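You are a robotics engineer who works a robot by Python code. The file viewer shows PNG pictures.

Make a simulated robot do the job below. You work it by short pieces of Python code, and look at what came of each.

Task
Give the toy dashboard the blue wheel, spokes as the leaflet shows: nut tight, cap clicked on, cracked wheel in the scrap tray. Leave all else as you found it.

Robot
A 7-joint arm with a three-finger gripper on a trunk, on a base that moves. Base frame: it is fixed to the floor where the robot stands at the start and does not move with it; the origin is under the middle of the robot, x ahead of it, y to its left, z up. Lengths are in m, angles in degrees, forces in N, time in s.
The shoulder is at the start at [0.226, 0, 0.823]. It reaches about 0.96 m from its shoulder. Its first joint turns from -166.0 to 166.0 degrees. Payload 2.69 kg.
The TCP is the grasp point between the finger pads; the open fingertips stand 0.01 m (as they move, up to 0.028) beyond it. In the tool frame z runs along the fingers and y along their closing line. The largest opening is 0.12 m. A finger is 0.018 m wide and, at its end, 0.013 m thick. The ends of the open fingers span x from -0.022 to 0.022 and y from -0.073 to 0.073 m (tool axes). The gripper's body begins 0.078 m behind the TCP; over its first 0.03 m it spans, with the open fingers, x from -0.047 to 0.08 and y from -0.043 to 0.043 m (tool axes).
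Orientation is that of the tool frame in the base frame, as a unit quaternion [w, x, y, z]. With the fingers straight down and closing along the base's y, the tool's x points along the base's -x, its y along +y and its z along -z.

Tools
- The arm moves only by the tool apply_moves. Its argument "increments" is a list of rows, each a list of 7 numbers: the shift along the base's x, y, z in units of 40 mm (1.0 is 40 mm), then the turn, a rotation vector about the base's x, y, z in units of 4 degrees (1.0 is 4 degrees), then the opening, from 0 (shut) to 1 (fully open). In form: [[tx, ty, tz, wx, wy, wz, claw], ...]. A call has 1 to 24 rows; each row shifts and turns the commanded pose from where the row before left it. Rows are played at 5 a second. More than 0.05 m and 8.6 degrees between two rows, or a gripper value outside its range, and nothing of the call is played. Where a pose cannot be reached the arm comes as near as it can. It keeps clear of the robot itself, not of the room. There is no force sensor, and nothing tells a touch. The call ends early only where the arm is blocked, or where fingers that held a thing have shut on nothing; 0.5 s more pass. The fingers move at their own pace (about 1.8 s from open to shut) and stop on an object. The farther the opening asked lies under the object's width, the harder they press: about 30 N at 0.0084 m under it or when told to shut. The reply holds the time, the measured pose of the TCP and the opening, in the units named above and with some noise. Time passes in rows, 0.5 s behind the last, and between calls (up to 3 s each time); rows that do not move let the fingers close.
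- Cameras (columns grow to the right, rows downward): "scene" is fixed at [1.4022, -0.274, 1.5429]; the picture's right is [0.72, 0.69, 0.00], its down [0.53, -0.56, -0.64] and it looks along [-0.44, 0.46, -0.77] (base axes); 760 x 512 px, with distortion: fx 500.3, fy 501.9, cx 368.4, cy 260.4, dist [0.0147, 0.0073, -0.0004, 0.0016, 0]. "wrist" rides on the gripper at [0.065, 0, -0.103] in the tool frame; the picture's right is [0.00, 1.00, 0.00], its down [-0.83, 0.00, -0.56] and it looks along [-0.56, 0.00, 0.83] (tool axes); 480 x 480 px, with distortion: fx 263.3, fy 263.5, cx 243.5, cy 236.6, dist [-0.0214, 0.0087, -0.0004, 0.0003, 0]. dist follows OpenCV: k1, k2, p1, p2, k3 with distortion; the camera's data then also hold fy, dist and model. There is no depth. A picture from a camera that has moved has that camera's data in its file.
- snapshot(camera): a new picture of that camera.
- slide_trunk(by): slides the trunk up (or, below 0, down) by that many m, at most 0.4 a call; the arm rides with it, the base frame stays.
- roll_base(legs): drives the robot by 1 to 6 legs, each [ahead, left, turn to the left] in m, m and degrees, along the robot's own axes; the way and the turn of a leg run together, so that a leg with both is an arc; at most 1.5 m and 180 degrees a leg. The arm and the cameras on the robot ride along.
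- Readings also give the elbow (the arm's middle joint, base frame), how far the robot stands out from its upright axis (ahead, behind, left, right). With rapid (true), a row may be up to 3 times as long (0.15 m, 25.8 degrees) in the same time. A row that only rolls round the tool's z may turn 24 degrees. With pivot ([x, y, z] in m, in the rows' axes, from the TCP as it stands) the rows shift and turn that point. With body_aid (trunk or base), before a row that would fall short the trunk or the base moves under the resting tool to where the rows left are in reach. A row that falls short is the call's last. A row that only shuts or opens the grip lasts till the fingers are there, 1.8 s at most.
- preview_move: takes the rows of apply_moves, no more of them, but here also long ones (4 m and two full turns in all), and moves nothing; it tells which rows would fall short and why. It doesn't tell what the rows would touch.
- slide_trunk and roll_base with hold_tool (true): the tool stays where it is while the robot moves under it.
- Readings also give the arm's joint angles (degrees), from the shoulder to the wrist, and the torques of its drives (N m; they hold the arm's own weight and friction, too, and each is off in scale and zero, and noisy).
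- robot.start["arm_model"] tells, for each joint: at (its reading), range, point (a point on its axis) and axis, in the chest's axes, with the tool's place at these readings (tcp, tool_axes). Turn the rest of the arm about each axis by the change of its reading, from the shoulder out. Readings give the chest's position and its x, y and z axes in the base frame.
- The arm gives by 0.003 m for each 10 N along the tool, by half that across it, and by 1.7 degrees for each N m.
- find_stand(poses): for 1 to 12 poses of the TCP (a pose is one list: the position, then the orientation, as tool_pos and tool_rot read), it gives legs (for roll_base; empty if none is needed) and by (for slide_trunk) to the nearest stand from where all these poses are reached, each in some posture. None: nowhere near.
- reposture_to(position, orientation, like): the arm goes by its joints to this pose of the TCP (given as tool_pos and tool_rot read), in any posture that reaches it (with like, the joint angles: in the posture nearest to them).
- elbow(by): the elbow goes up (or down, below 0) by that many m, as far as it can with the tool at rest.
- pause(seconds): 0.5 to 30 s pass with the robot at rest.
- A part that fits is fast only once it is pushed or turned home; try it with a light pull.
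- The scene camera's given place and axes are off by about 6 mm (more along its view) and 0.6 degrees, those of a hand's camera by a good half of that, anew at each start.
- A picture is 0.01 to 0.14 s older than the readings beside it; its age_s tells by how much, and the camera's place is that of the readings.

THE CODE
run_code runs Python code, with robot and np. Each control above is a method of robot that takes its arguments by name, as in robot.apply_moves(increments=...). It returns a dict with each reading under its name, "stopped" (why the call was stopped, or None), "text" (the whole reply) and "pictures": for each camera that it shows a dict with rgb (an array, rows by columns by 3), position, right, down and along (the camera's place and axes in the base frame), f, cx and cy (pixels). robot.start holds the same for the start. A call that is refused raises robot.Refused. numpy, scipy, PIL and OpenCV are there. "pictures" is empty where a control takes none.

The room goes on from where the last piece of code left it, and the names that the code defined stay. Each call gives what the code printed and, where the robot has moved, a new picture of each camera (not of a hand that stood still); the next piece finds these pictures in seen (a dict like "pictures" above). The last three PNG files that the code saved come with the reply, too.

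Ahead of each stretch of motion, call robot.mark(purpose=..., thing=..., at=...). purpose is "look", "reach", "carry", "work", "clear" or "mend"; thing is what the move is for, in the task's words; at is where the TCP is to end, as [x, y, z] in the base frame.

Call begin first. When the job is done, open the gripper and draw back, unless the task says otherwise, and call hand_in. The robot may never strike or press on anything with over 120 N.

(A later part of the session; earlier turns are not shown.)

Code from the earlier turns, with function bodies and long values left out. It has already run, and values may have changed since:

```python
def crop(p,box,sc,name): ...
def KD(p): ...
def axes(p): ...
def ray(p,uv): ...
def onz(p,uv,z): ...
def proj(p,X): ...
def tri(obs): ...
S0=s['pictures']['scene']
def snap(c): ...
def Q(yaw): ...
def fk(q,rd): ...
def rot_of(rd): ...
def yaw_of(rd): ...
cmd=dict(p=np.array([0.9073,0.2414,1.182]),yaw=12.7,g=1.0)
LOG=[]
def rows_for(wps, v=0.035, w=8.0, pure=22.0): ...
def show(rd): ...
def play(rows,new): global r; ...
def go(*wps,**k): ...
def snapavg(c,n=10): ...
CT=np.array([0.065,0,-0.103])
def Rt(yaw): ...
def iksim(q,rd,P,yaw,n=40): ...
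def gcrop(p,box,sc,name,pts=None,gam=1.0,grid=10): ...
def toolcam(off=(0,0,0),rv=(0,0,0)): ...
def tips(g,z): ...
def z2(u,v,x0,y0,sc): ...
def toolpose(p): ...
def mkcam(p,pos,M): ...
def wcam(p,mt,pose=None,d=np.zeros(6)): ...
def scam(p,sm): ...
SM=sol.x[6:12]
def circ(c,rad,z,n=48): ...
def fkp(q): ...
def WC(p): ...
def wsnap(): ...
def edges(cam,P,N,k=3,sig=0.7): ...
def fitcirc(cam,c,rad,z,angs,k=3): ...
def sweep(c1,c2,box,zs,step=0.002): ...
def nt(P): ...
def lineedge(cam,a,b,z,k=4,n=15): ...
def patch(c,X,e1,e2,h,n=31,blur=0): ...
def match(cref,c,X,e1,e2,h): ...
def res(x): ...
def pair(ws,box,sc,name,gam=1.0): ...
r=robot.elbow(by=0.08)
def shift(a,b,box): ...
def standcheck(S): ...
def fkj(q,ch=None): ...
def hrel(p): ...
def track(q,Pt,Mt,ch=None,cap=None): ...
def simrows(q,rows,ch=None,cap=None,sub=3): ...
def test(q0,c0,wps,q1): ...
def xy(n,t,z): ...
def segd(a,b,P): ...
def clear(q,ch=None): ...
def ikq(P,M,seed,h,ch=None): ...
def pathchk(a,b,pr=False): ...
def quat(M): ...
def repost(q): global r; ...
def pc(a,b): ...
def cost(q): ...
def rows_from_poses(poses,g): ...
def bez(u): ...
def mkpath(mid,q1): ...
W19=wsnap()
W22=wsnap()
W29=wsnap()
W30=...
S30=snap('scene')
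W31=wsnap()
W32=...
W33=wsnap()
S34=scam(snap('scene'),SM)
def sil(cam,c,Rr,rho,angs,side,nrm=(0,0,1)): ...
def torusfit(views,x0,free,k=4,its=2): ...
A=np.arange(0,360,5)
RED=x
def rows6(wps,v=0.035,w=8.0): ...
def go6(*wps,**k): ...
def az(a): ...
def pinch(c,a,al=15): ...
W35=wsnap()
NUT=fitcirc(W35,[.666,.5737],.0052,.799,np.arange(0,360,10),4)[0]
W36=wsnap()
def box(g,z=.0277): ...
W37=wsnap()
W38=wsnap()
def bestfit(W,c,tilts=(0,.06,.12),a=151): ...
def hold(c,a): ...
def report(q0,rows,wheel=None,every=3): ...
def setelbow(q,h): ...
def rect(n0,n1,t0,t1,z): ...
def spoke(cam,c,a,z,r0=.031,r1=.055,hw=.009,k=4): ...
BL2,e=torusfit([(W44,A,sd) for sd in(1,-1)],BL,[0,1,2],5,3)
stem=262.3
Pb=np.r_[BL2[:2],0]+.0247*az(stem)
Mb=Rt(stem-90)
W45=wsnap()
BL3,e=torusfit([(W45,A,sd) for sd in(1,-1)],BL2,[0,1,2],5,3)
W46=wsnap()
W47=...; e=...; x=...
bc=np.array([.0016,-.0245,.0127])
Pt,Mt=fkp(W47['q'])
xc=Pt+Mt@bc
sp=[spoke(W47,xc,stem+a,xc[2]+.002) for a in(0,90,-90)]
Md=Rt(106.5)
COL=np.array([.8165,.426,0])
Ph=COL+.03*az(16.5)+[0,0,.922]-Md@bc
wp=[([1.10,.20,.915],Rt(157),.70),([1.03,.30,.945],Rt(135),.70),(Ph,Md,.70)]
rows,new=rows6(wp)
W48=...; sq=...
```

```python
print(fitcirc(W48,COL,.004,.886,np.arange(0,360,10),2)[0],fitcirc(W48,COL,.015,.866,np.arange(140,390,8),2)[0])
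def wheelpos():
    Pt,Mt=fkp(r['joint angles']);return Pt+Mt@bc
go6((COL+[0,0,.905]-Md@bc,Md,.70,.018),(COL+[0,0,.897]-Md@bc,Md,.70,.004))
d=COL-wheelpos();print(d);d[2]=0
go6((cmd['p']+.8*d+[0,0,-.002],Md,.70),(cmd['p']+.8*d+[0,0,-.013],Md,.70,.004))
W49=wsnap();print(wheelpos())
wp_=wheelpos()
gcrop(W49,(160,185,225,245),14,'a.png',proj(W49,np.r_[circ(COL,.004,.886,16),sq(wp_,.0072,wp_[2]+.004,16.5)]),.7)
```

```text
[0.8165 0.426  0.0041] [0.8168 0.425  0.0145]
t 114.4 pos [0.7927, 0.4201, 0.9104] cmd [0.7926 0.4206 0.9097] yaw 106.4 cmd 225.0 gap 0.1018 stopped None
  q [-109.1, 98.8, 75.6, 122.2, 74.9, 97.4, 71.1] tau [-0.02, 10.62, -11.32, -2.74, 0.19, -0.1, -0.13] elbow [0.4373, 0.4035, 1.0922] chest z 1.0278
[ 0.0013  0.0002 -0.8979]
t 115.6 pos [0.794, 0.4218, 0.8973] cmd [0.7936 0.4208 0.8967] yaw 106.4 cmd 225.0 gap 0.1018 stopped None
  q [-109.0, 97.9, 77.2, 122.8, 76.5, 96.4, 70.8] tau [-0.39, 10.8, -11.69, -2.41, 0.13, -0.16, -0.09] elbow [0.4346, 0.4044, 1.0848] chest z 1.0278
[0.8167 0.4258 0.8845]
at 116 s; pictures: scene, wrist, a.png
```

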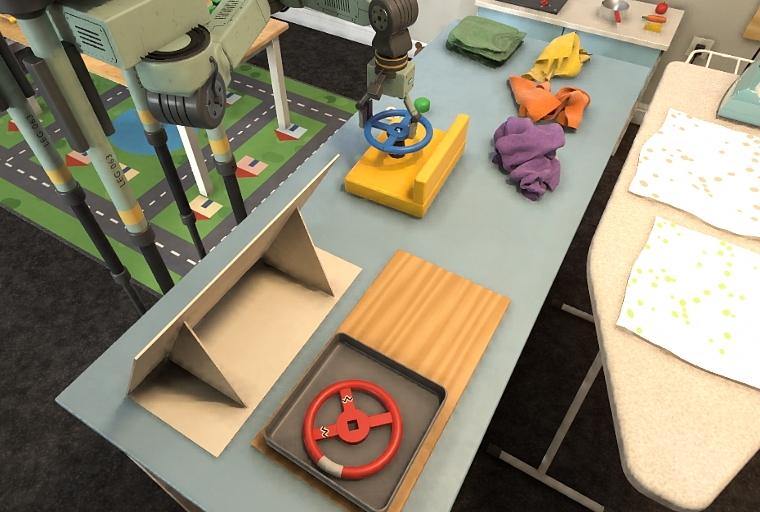

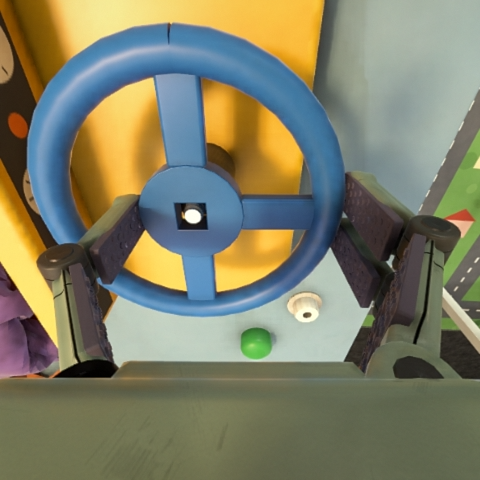

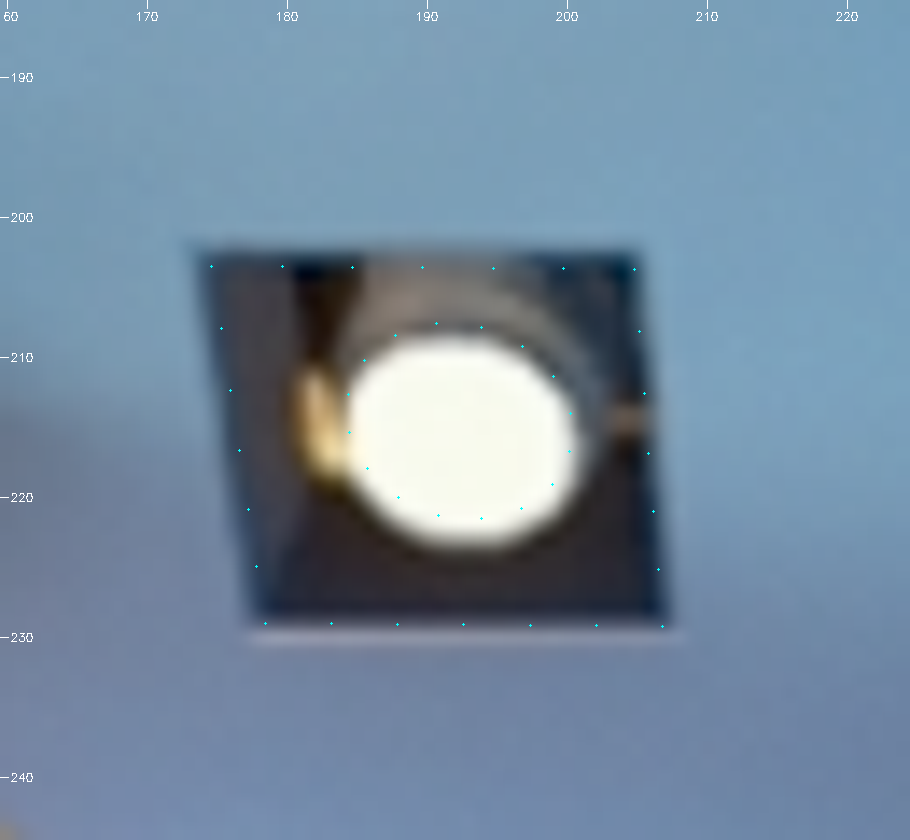

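```python
P=cmd['p']+.0005*az(106.5)
robot.mark(purpose='work',thing='blue wheel',at=list(map(float,P+[0,0,-.013])))
go6((P+[0,0,-.002],Md,.70),(P+[0,0,-.013],Md,.70,.003))
W50=wsnap();print(wheelpos());Pt,Mt=fkp(W50['q'])
x,e=torusfit([(W50,A,sd) for sd in(1,-1)],np.r_[wheelpos(),BL3[3:]],[0,1,2,5,6],5,3);print(x,e,'in tool',Mt.T@(x[:3]-Pt))
gcrop(W50,(150,185,225,255),12,'a.png',proj(W50,np.r_[circ(COL,.004,.886,16)]),.7)
gcrop(snap('scene'),(335,70,475,225),6,'c.png')
```

```text
t 116.8 pos [0.7936, 0.4212, 0.8849] cmd [0.7934 0.4212 0.8837] yaw 106.4 cmd 225.0 gap 0.1018 stopped None
  q [-109.1, 97.0, 78.7, 123.3, 78.0, 95.6, 70.8] tau [-0.63, 10.11, -10.31, -1.97, 0.15, -0.21, -0.09] elbow [0.4356, 0.4043, 1.0744] chest z 1.0279
[0.8164 0.4262 0.872 ]
[ 0.8164  0.4263  0.8722  0.0674  0.0077 -0.0063  0.0057] 0.23342810243418005 in tool [ 0.0015 -0.0245  0.0125]
at 117 s; pictures: scene, wrist, a.png, c.png
```

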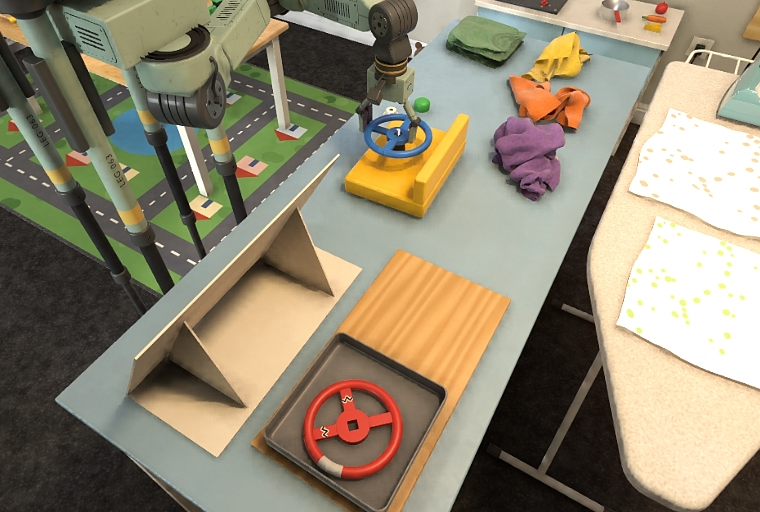

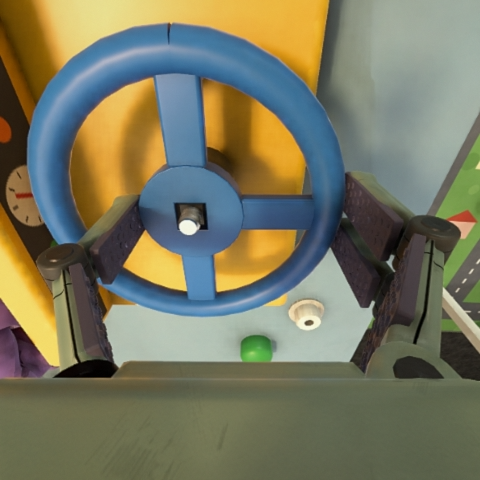

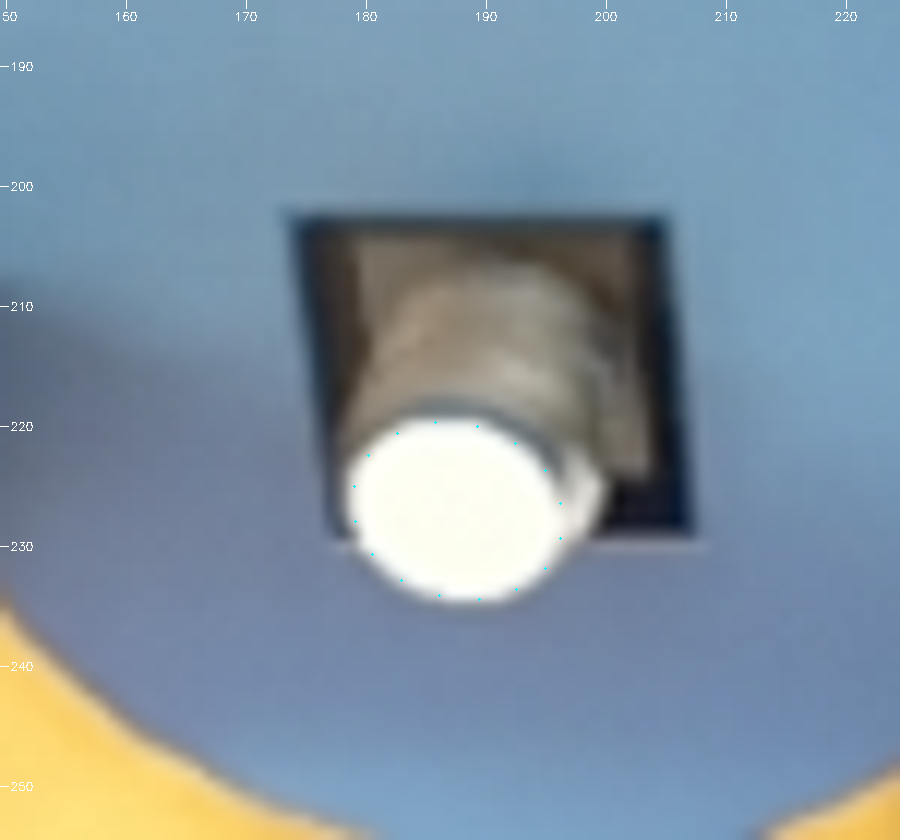

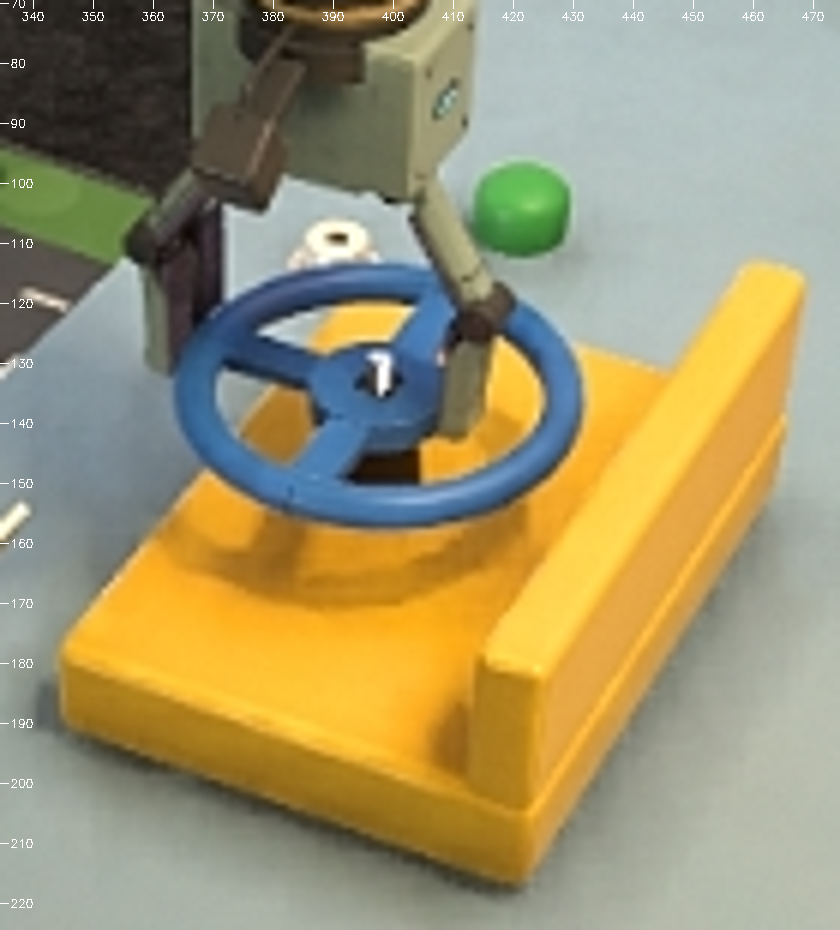

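```python
robot.mark(purpose='clear',thing='blue wheel',at=[.7934,.4212,.925])
go6((None,None,.94))
W51=wsnap()
go6((cmd['p']+[0,0,.04],None,.94,.02))
W52=wsnap();print(torusfit([(W52,A,sd) for sd in(1,-1)],RED,[0,1,2,5,6],5,3));print(fitcirc(W52,COL,.004,.886,np.arange(0,360,10),2)[0])
robot.mark(purpose='reach',thing='nut',at=[.666,.5737,.816])
go6(([.74,.49,.93],Rt(154),.6),([.675,.565,.90],Rt(202),.42),([.666,.5735,.85],Rt(225),.38),([.666,.5735,.8165],Rt(225),.36,.012))
W53=wsnap();print(fkp(W53['q'])[0]);x,e,uv=fitcirc(W53,NUT,.0052,.799,np.arange(0,360,10),4);print(x,e)
print(fitcirc(W53,NUT,.0211,.784,np.arange(0,95,5),3)[0])
pair([W35,W53],(195,135,290,245),7,'a.png')
S53=snap('scene');pair([S34,S53],(360,100,440,165),9,'b.png')
```

```text
t 117.6 pos [0.7938, 0.422, 0.8834] cmd [0.7934 0.4212 0.8837] yaw 106.5 cmd 225.0 gap 0.1134 stopped None
  q [-109.2, 96.9, 78.8, 123.4, 78.2, 95.4, 70.8] tau [0.01, 11.03, -11.36, -2.2, 0.08, 0.04, -0.11] elbow [0.4336, 0.4009, 1.0768] chest z 1.0278
t 118.6 pos [0.7911, 0.4203, 0.9232] cmd [0.7934 0.4212 0.9237] yaw 106.5 cmd 225.0 gap 0.1134 stopped None
  q [-109.2, 99.6, 74.0, 121.7, 73.5, 98.2, 71.2] tau [-0.56, 11.18, -11.26, -2.67, 0.04, 0.04, -0.12] elbow [0.4355, 0.4017, 1.0947] chest z 1.0278
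(array([ 0.8164,  0.4261,  0.8731,  0.0674,  0.0077, -0.0084,  0.0054]), np.float64(0.17617064828852008))
[0.8166 0.4266 0.0041]
t 123.0 pos [0.6661, 0.5745, 0.8151] cmd [0.666  0.5735 0.8165] yaw -135.1 cmd 225.0 gap 0.0448 stopped None
  q [-119.9, 80.3, 79.0, 104.2, 96.7, 102.9, -14.9] tau [0.15, 13.81, -12.33, 0.63, 0.07, -0.16, -0.1] elbow [0.3775, 0.3669, 0.9742] chest z 1.0286
[0.6642 0.5736 0.8145]
[0.6669 0.5736 0.0051] 1.8212329821585063e-05
[0.6667 0.5732 0.021 ]
at 123 s; pictures: scene, wrist, a.png, b.png
```

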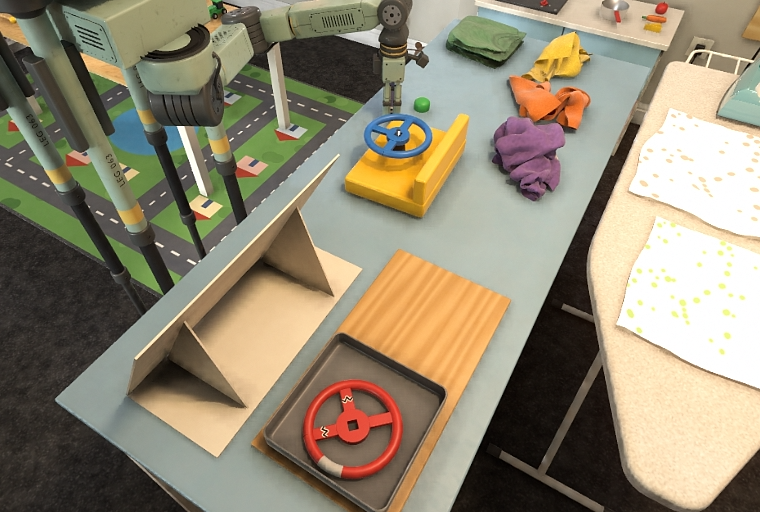

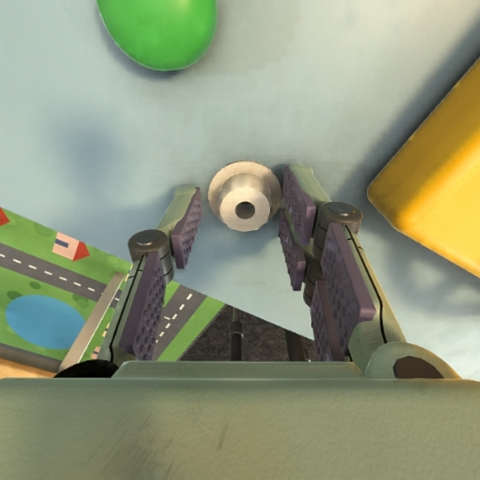

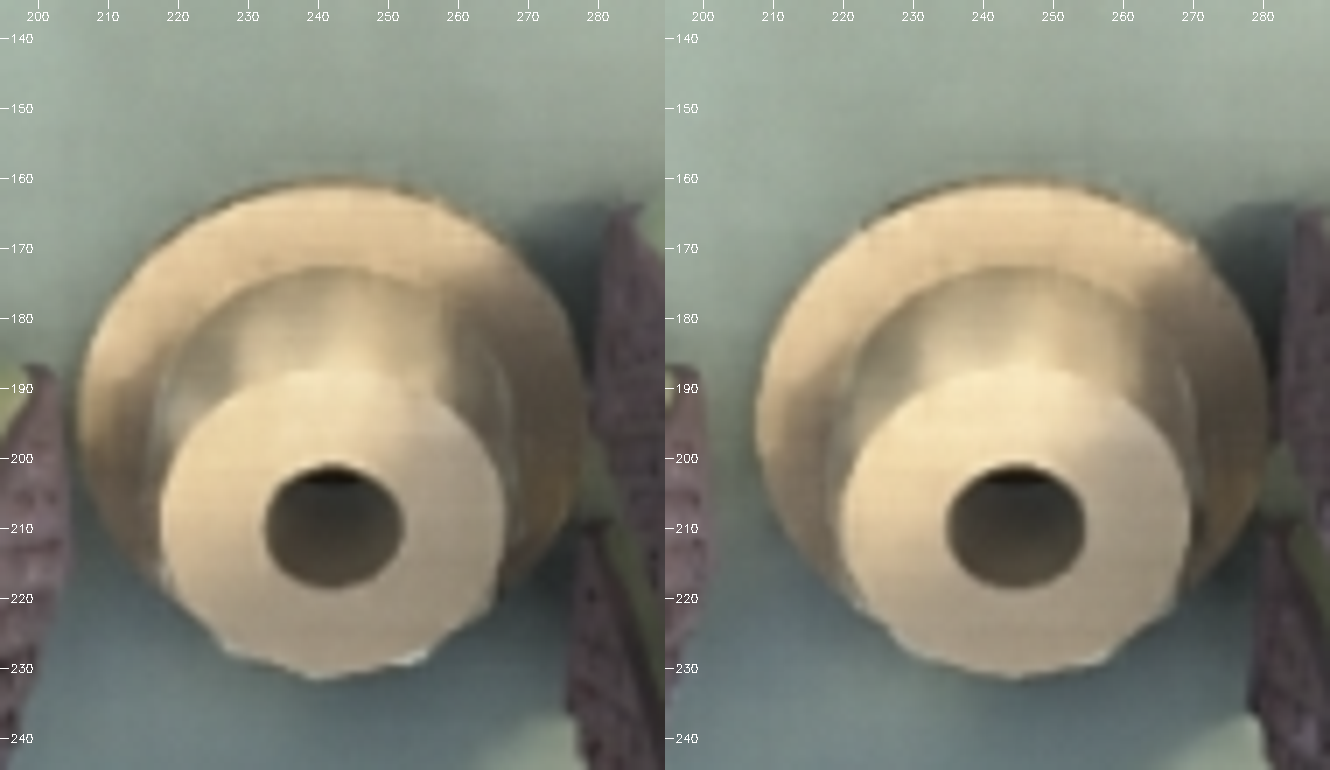

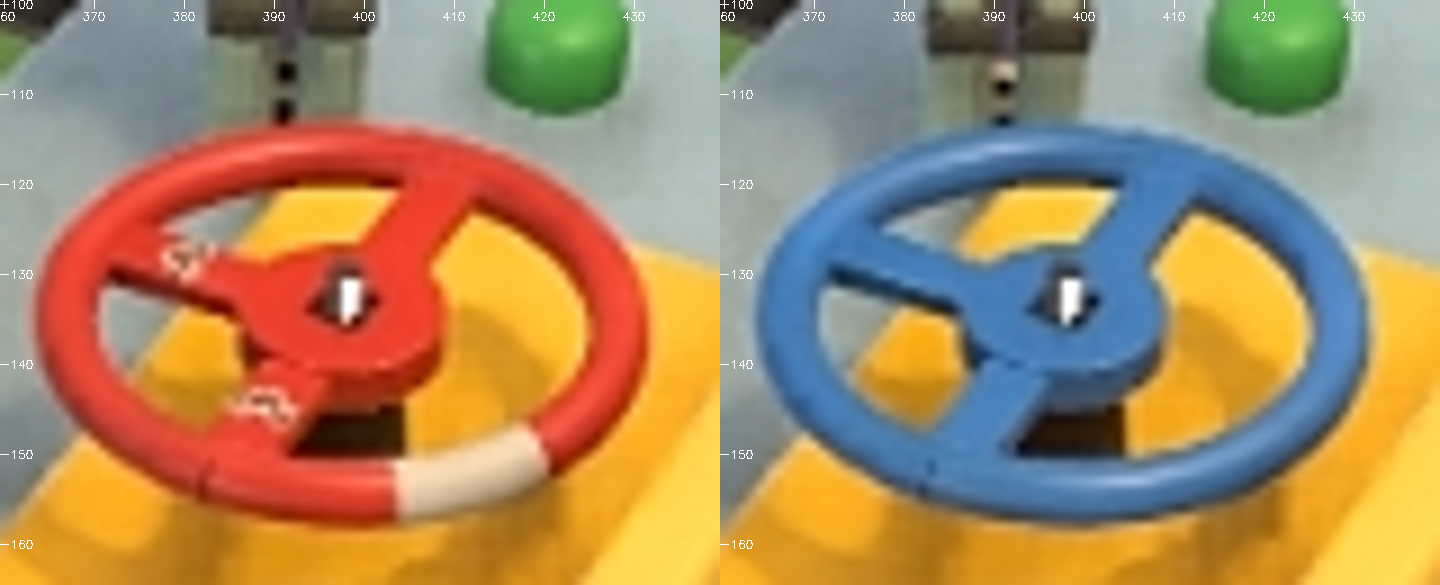

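```python
go6(([.6681,.5735,.816],None,.30),(None,None,0))
W54=wsnap();Pt,Mt=fkp(W54['q']);print(Pt)
def nutinhand(W):
    Pt,Mt=fkp(W['q']);c=Pt+Mt@[0,0,.0165];x=fitcirc(W,c,.0052,c[2],np.arange(0,360,10),4)[0];return Mt.T@(np.r_[x[:2],c[2]]-Pt),x[2]
print([nutinhand(W) for W in(W19,W32,W33,W54)])
robot.mark(purpose='carry',thing='nut',at=[.8166,.4262,.916])
go6(([.668,.5735,.86],Rt(233),0,.025),([.71,.53,.935],Rt(273),0),([.8168,.4264,.936],Rt(340),0),([.8168,.4264,.925],Rt(340),0,.005))
W55=wsnap();Pt,Mt=fkp(W55['q']);nh=nutinhand(W55)[0];print(Pt,nh,Pt+Mt@nh)
for W in(W55,W30,W32,W33): print(torusfit([(W,A,sd) for sd in(1,-1)],RED,[0,1,2],5,3)[0][:3],fkp(W['q'])[0]+fkp(W['q'])[1]@nutinhand(W)[0])
pair([W30,W55],(195,130,290,245),7,'a.png')
gcrop(snap('scene'),(375,100,425,153),16,'b.png')
```

```text
t 123.9 pos [0.6669, 0.5739, 0.814] cmd [0.6681 0.5735 0.816 ] yaw -135.1 cmd 225.0 gap 0.0287 stopped None
  q [-119.9, 81.7, 80.3, 104.1, 95.6, 101.4, -15.3] tau [-0.4, 13.37, -12.89, 0.46, 0.09, -0.11, -0.08] elbow [0.3796, 0.3694, 0.9817] chest z 1.029
[0.6661 0.5736 0.8135]
[(array([-0.0007,  0.0004,  0.0165]), np.float64(0.005316689590210068)), (array([-0.0005,  0.0005,  0.0165]), np.float64(0.00528591671694653)), (array([-0.0005,  0.0005,  0.0165]), np.float64(0.005286885730361319)), (array([-0.0006,  0.0003,  0.0165]), np.float64(0.005172075430162858))]
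t 128.0 pos [0.8165, 0.4276, 0.9242] cmd [0.8168 0.4264 0.925 ] yaw -20.0 cmd 225.0 gap 0.0287 stopped None
  q [-106.8, 108.6, 79.8, 118.2, 69.0, 89.9, -160.2] tau [-0.1, 10.55, -11.19, -3.6, 0.17, -0.14, -0.14] elbow [0.458, 0.3939, 1.1486] chest z 1.0273
[0.8157 0.4256 0.9246] [-0.0006  0.0003  0.0165] [0.8163 0.4257 0.9081]
[0.8169 0.4258 0.8721] [0.8163 0.4257 0.9081]
[0.8161 0.4265 0.8725] [0.8165 0.4262 0.9   ]
[0.8164 0.4257 0.8718] [0.8163 0.4253 0.9008]
[0.8166 0.4264 0.8719] [0.8163 0.4257 0.9055]
at 128 s; pictures: scene, wrist, a.png, b.png
```

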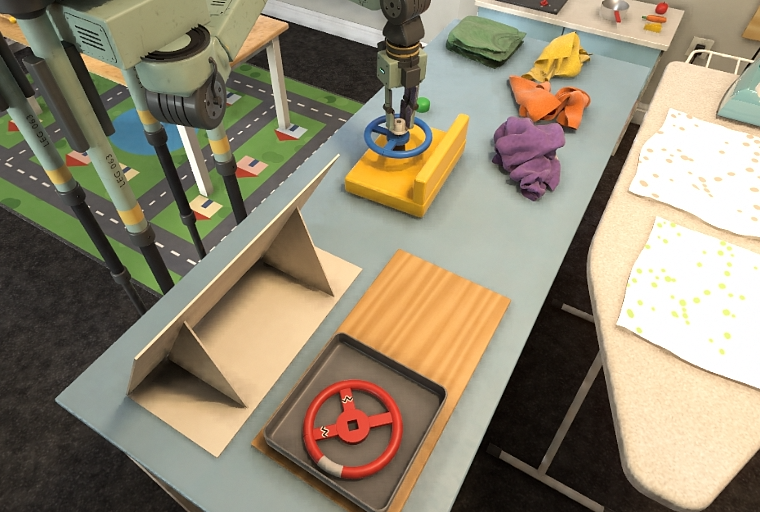

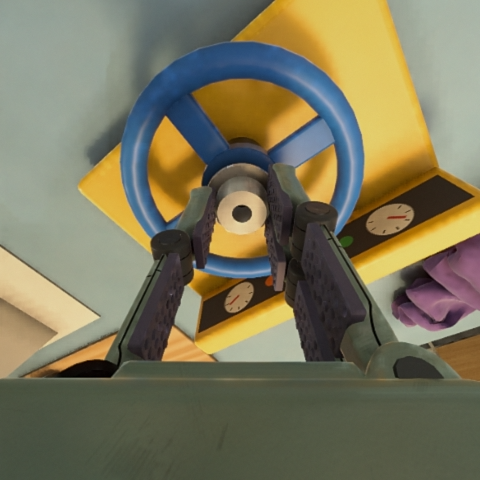

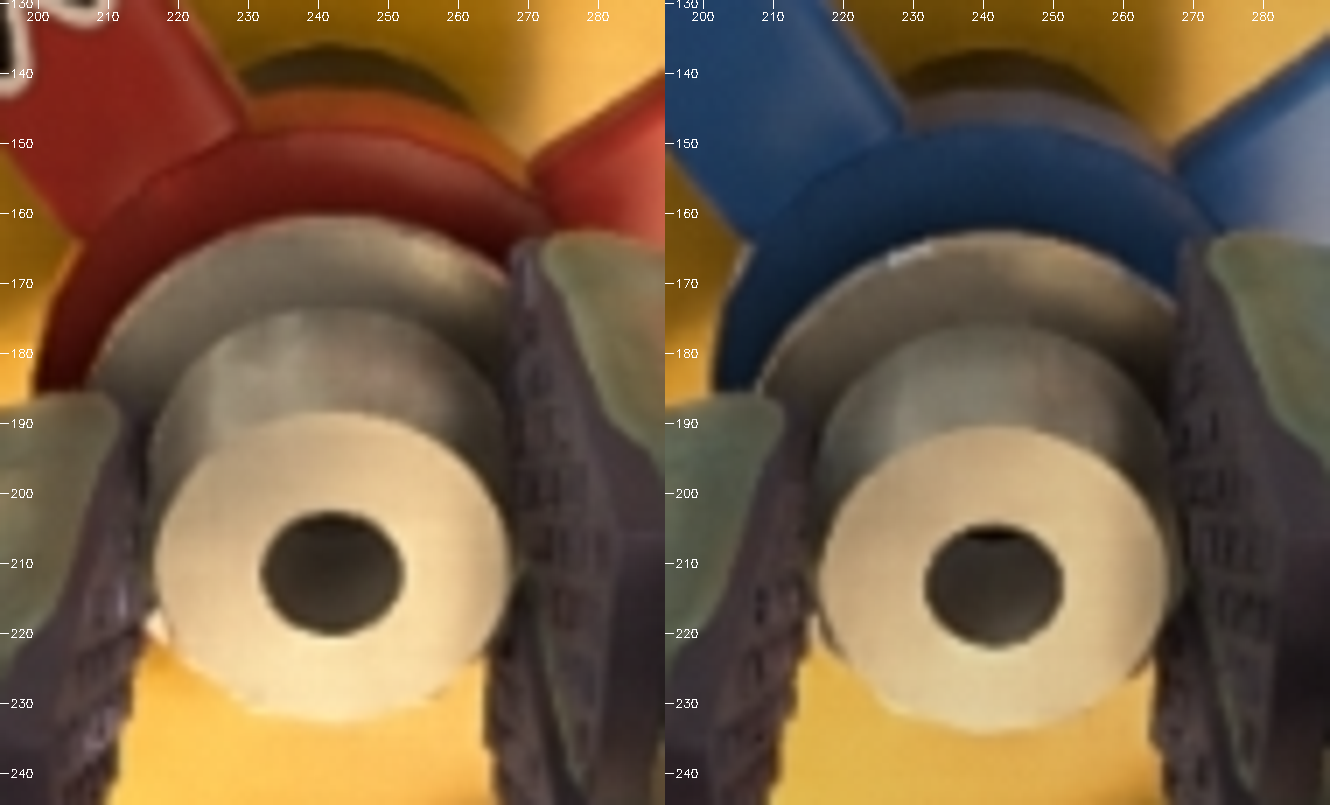

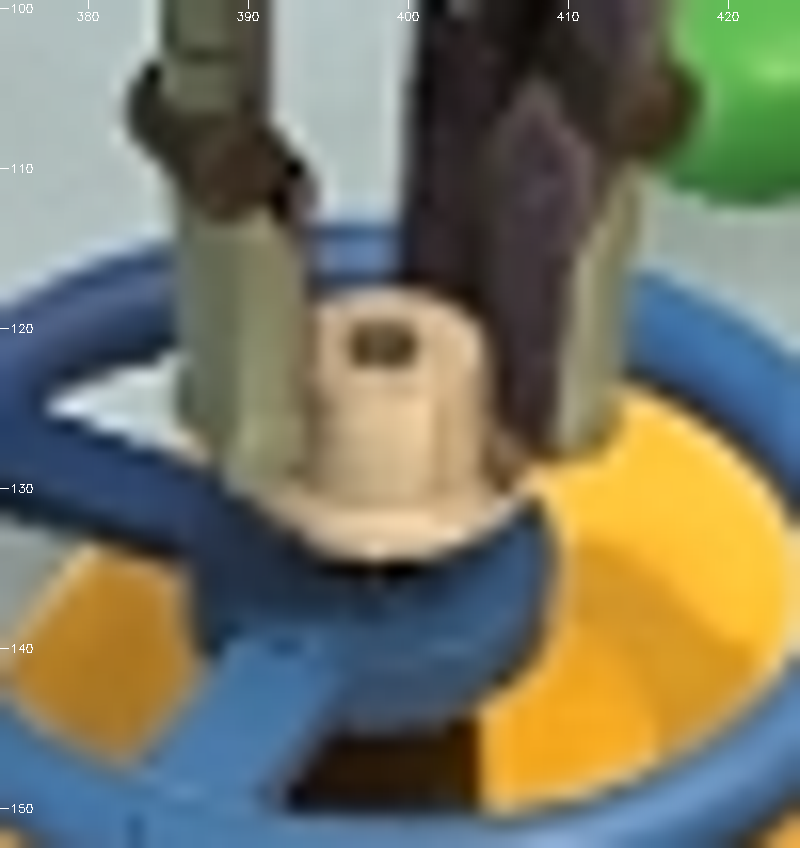

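```python
go6(([.8172,.4267,.9155],Rt(340),0,.0025))
W56=wsnap();Pt,Mt=fkp(W56['q']);nh=nutinhand(W56);print(Pt,nh,Pt+Mt@nh[0])
pair([W30,W56],(195,130,290,245),7,'a.png')
S56=snap('scene');pair([S30,S56],(375,100,425,163),14,'b.png')
```

```text
t 129.1 pos [0.8164, 0.4258, 0.9179] cmd [0.8172 0.4267 0.9155] yaw -20.1 cmd 225.0 gap 0.0287 stopped None
  q [-106.5, 108.2, 80.8, 118.2, 69.6, 89.5, -160.3] tau [0.37, 8.96, -7.88, -3.88, 0.99, -1.51, -0.02] elbow [0.4582, 0.3946, 1.1459] chest z 1.0277
[0.816  0.4266 0.9173] (array([-0.0003,  0.0003,  0.0165]), np.float64(0.005146360686363314)) [0.8163 0.4268 0.9008]
at 129 s; pictures: scene, wrist, a.png, b.png
```

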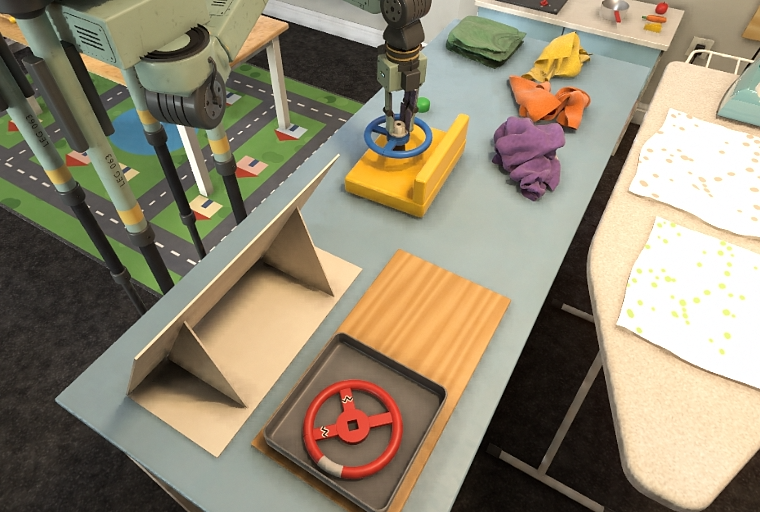

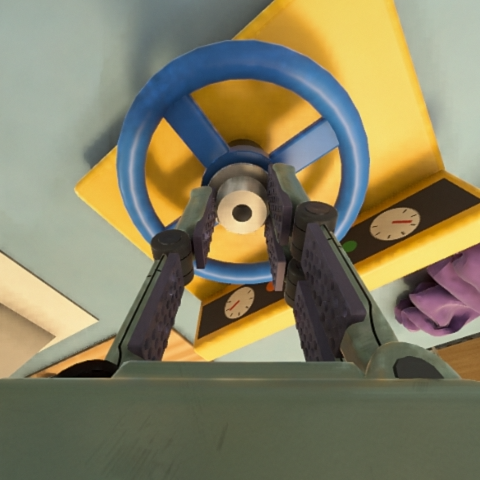

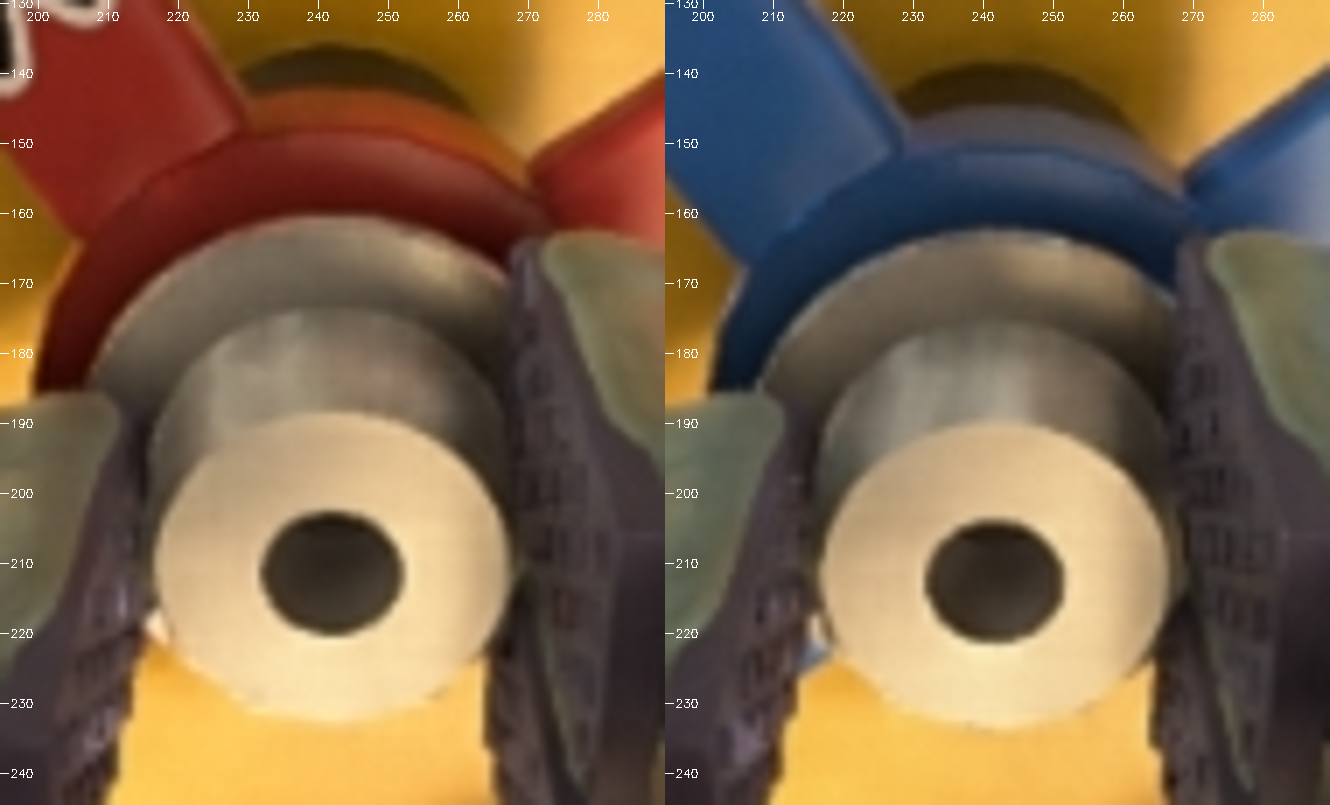

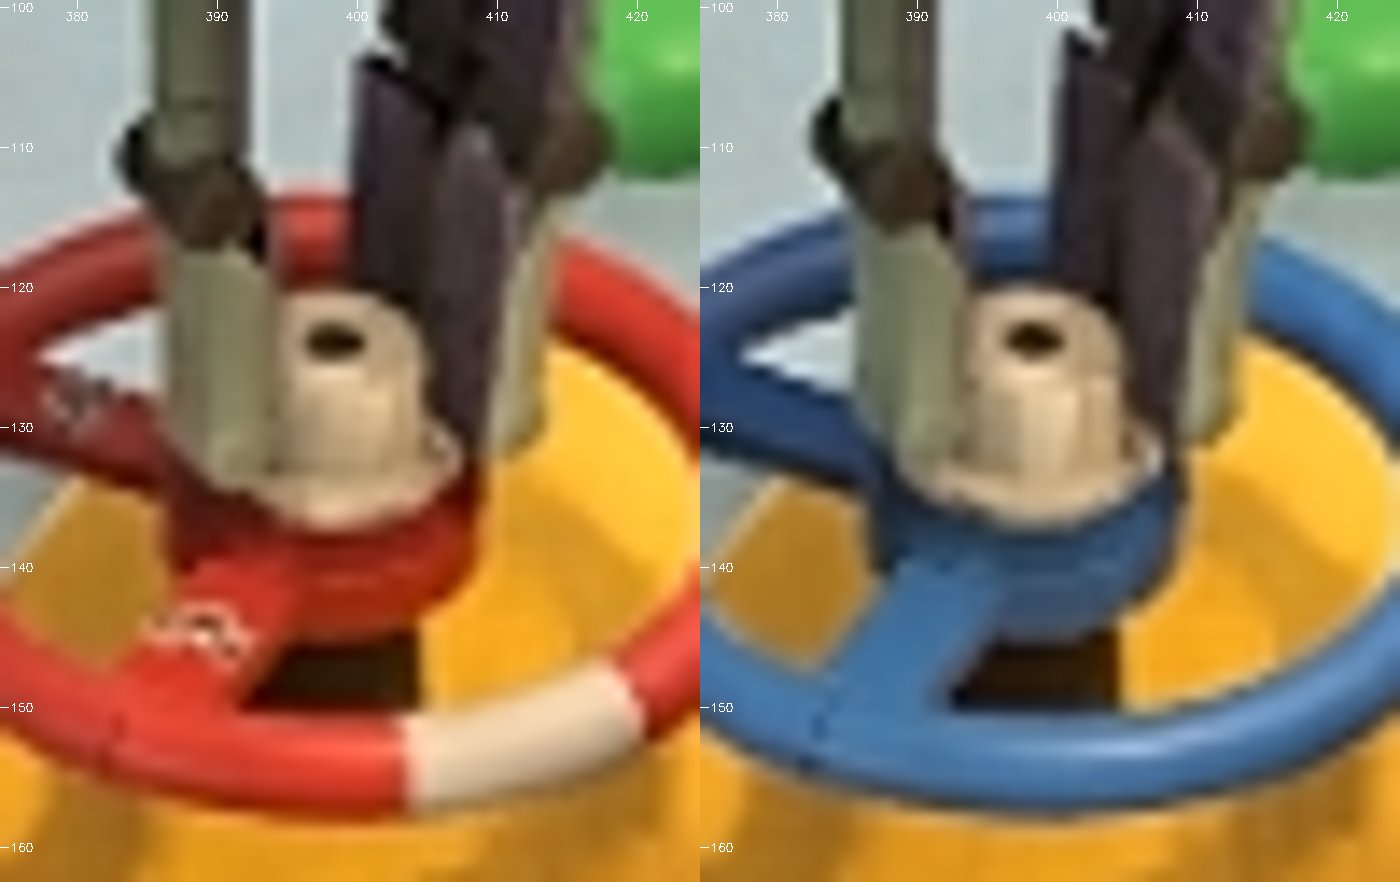

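```python
# gravity baseline from free readings
def greg(q):
    p,M,J,ax=fkj(q);pts=[((p[1]+p[3])/2,3),(p[3],3),(p[4],4),((p[4]+p[5])/2,4),(p[5],5),(p[-1]-.12*M[:,2],7),(p[-1]+M@CT,7)]
    return np.array([[np.cross(ax[i],X-p[i])[2] if i<k else 0 for X,k in pts] for i in range(7)])
ft=[44.2,45.5,64.4,73.4,82.6,86.2,90.4,92.3,93.4,99.9,101.8,106.0,107.7,109.6,113.1,114.4,115.6,117.6,118.6,123.0,128.0,9.0,11.3,17.2,22.9,23.8]
fr=[a for a in LOG if a['time'] in ft]
Ag=np.vstack([np.c_[greg(a['joint angles']),np.eye(7)] for a in fr]);bg=np.concatenate([a['joint torques'] for a in fr])
GW=np.linalg.lstsq(Ag,bg,rcond=1e-4)[0];SD=(Ag@GW-bg).reshape(-1,7).std(0);print(SD)
def force(a):
    q=a['joint angles'];d=np.array(a['joint torques'])-np.c_[greg(q),np.eye(7)]@GW;J=fkj(q)[2]
    return np.linalg.lstsq(J[[0,1,2,5]].T/SD[:,None],d/SD,rcond=None)[0].round(2)
print(force(r));F=force(r)
cmd['yaw']=340.
robot.mark(purpose='work',thing='nut',at=[.8168,.4264,.914])
c=cmd['p'].copy();c[:2]-=np.clip(F[:2]*.00012,-.0008,.0008)
go((c+[0,0,.0003],332,0),(None,188,0),(c+[0,0,-.0005],180,0));print(force(r),fkp(r['joint angles'])[0])
go((None,29,0),(c+[0,0,-.001],21,0));print(force(r),fkp(r['joint angles'])[0])
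W57=wsnap();S57=snap('scene');pair([S56,S57],(375,100,425,163),14,'b.png');pair([W29,W57],(195,130,290,245),7,'a.png')
```

```text
[0.3318 0.6849 0.3137 0.2839 0.2105 0.143  0.0281]
[  5.59   4.59 -12.54  -0.07]
t 131.3 pos [0.8183, 0.427, 0.9171] cmd [0.8165 0.4261 0.915 ] yaw -179.8 cmd 180.0 gap 0.0284 stopped None
  q [-104.5, 98.1, 75.3, 118.5, 75.7, 98.6, -3.6] tau [-0.59, 9.74, -8.53, -0.98, -0.26, 0.29, -0.11] elbow [0.4601, 0.4149, 1.0868] chest z 1.0291
[-1.7  -2.09 -7.81  0.01] [0.8173 0.4261 0.9156]
t 133.3 pos [0.8165, 0.4249, 0.9174] cmd [0.8165 0.4261 0.9145] yaw 21.1 cmd 21.0 gap 0.0284 stopped None
  q [-104.1, 96.6, 74.4, 118.5, 76.4, 100.2, 155.2] tau [-0.51, 10.31, -9.14, -3.05, 0.73, -0.3, -0.03] elbow [0.4618, 0.414, 1.0787] chest z 1.0271
[ 1.13  3.21 -7.35 -0.06] [0.8169 0.4255 0.9158]
at 133 s; pictures: scene, wrist, b.png, a.png
```

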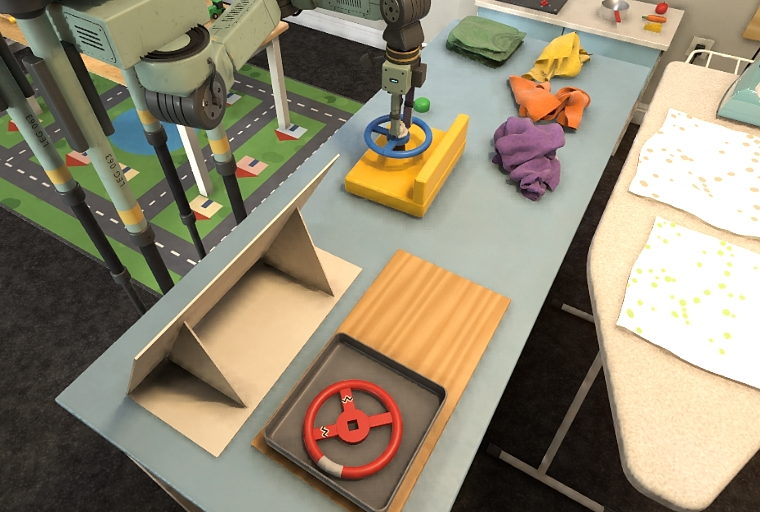

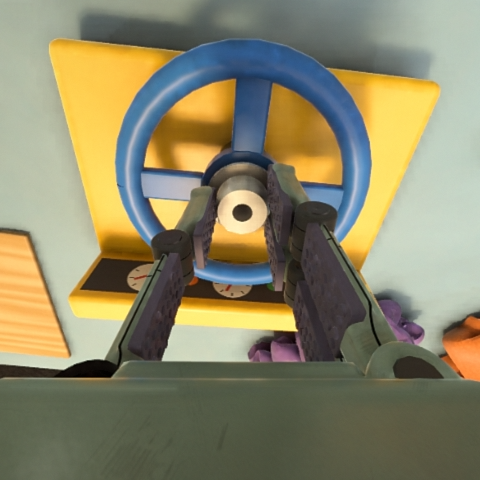

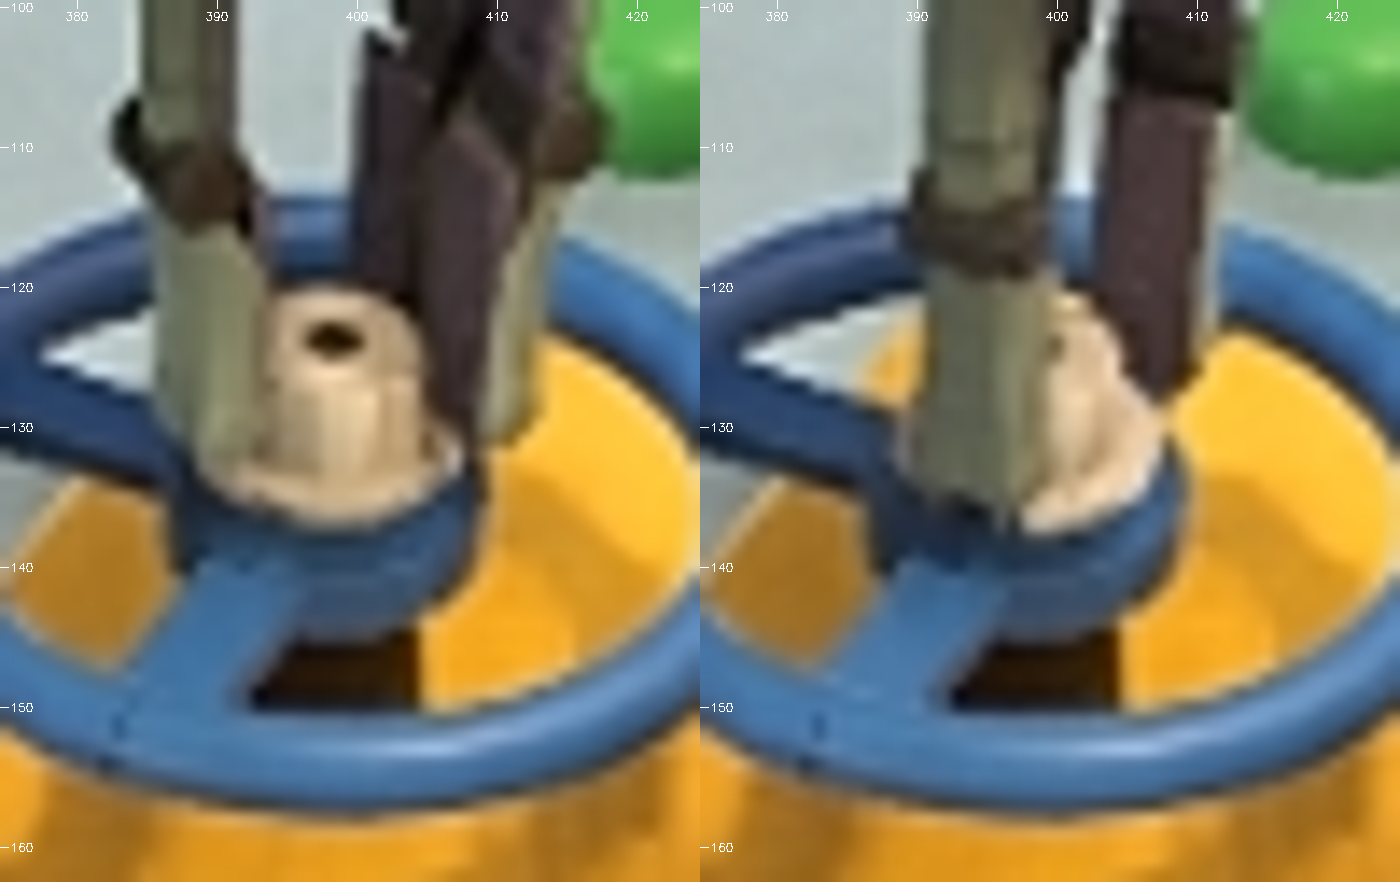

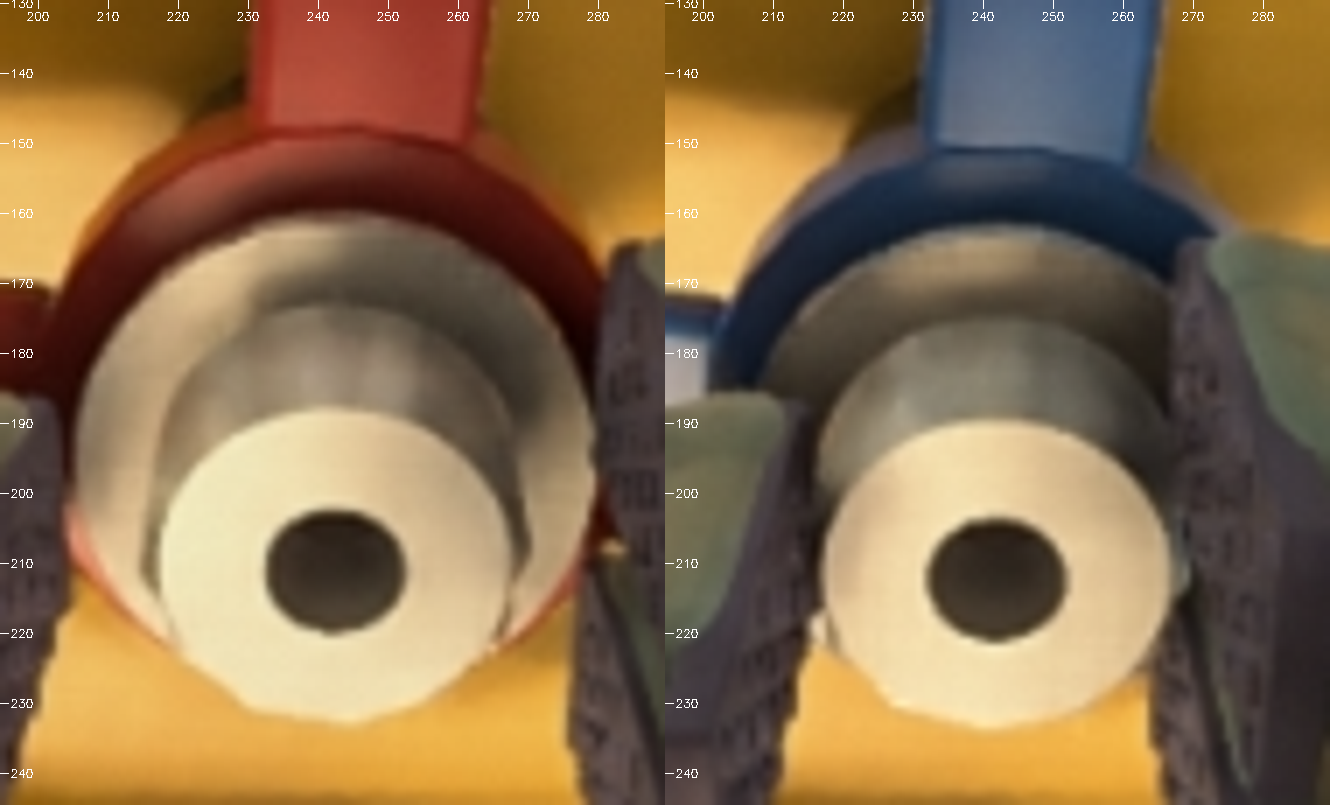

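```python
TOT=319
def dashang(S):
    S=scam(S,SM);uv=lineedge(S,(352,181),(412,201.5),.812,3,20);X=np.array([onz(S,u,.812) for u in uv])
    uv2=lineedge(S,(350,193.5),(419,216.5),.782,3,25);Y=np.array([onz(S,u,.782) for u in uv2])
    return round(float(np.degrees(np.arctan(np.polyfit(Y[:,0],Y[:,1],1)[0]))),2)
print(dashang(S0),dashang(S53),dashang(S57))
cx,cy=.8165,.4261
def stat():
    S=snap('scene');print('  TOT',TOT,'F',force(r),'fk',fkp(r['joint angles'])[0],'dash',dashang(S));return S
z=.9145;SS=[]
for k in range(2):
    robot.mark(purpose='work',thing='nut',at=[cx,cy,z-.002])
    go((None,None,.34),(None,334,.34),([cx,cy,z],342,.32),(None,None,0));SS.append(snap('scene'))
    go(([cx,cy,z-.001],334,0),(None,184,0),([cx,cy,z-.002],176,0),(None,21,0));TOT+=321;stat();z-=.00135
    if abs(force(r)[3])>.12 or force(r)[2]<-12:break
pair([S56]+SS,(378,105,418,155),11,'b.png');W58=wsnap();pair([W22,W58],(195,130,290,245),7,'a.png')
```

```text
15.69 15.46 14.65
t 138.2 pos [0.817, 0.4248, 0.9136] cmd [0.8165 0.4261 0.9145] yaw -17.8 cmd 342.0 gap 0.0284 stopped None
  q [-107.1, 111.3, 82.9, 118.6, 68.0, 86.0, -161.5] tau [-0.85, 10.89, -11.7, -5.28, 0.94, -0.62, -0.07] elbow [0.4572, 0.3893, 1.1611] chest z 1.0268
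t 142.0 pos [0.8176, 0.426, 0.9115] cmd [0.8165 0.4261 0.9125] yaw 21.0 cmd 21.0 gap 0.0284 stopped None
  q [-104.0, 95.8, 74.6, 118.7, 77.1, 100.6, 155.1] tau [-1.17, 10.83, -10.31, -2.99, 0.45, 0.39, -0.05] elbow [0.4626, 0.4171, 1.0742] chest z 1.0276
  TOT 640 F [-1.67  2.22 -3.02 -0.04] fk [0.8162 0.4255 0.9114] dash 14.65
t 147.2 pos [0.8165, 0.4278, 0.9126] cmd [0.8165 0.4261 0.9132] yaw -17.8 cmd 342.0 gap 0.0289 stopped None
  q [-107.3, 111.1, 83.0, 118.7, 68.1, 85.8, -161.4] tau [0.27, 10.93, -11.63, -4.89, 0.45, -0.48, -0.03] elbow [0.454, 0.3901, 1.1593] chest z 1.0286
t 151.0 pos [0.8163, 0.4248, 0.911] cmd [0.8165 0.4261 0.9112] yaw 20.9 cmd 21.0 gap 0.0282 stopped None
  q [-104.1, 95.7, 74.6, 118.9, 77.3, 100.4, 155.2] tau [-0.36, 11.13, -11.15, -3.57, 0.79, -0.45, -0.02] elbow [0.4597, 0.4175, 1.0738] chest z 1.0288
  TOT 961 F [ 1.82  3.65 -2.09 -0.07] fk [0.8165 0.4254 0.9108] dash 14.66
at 151 s; pictures: scene, wrist, b.png, a.png
```

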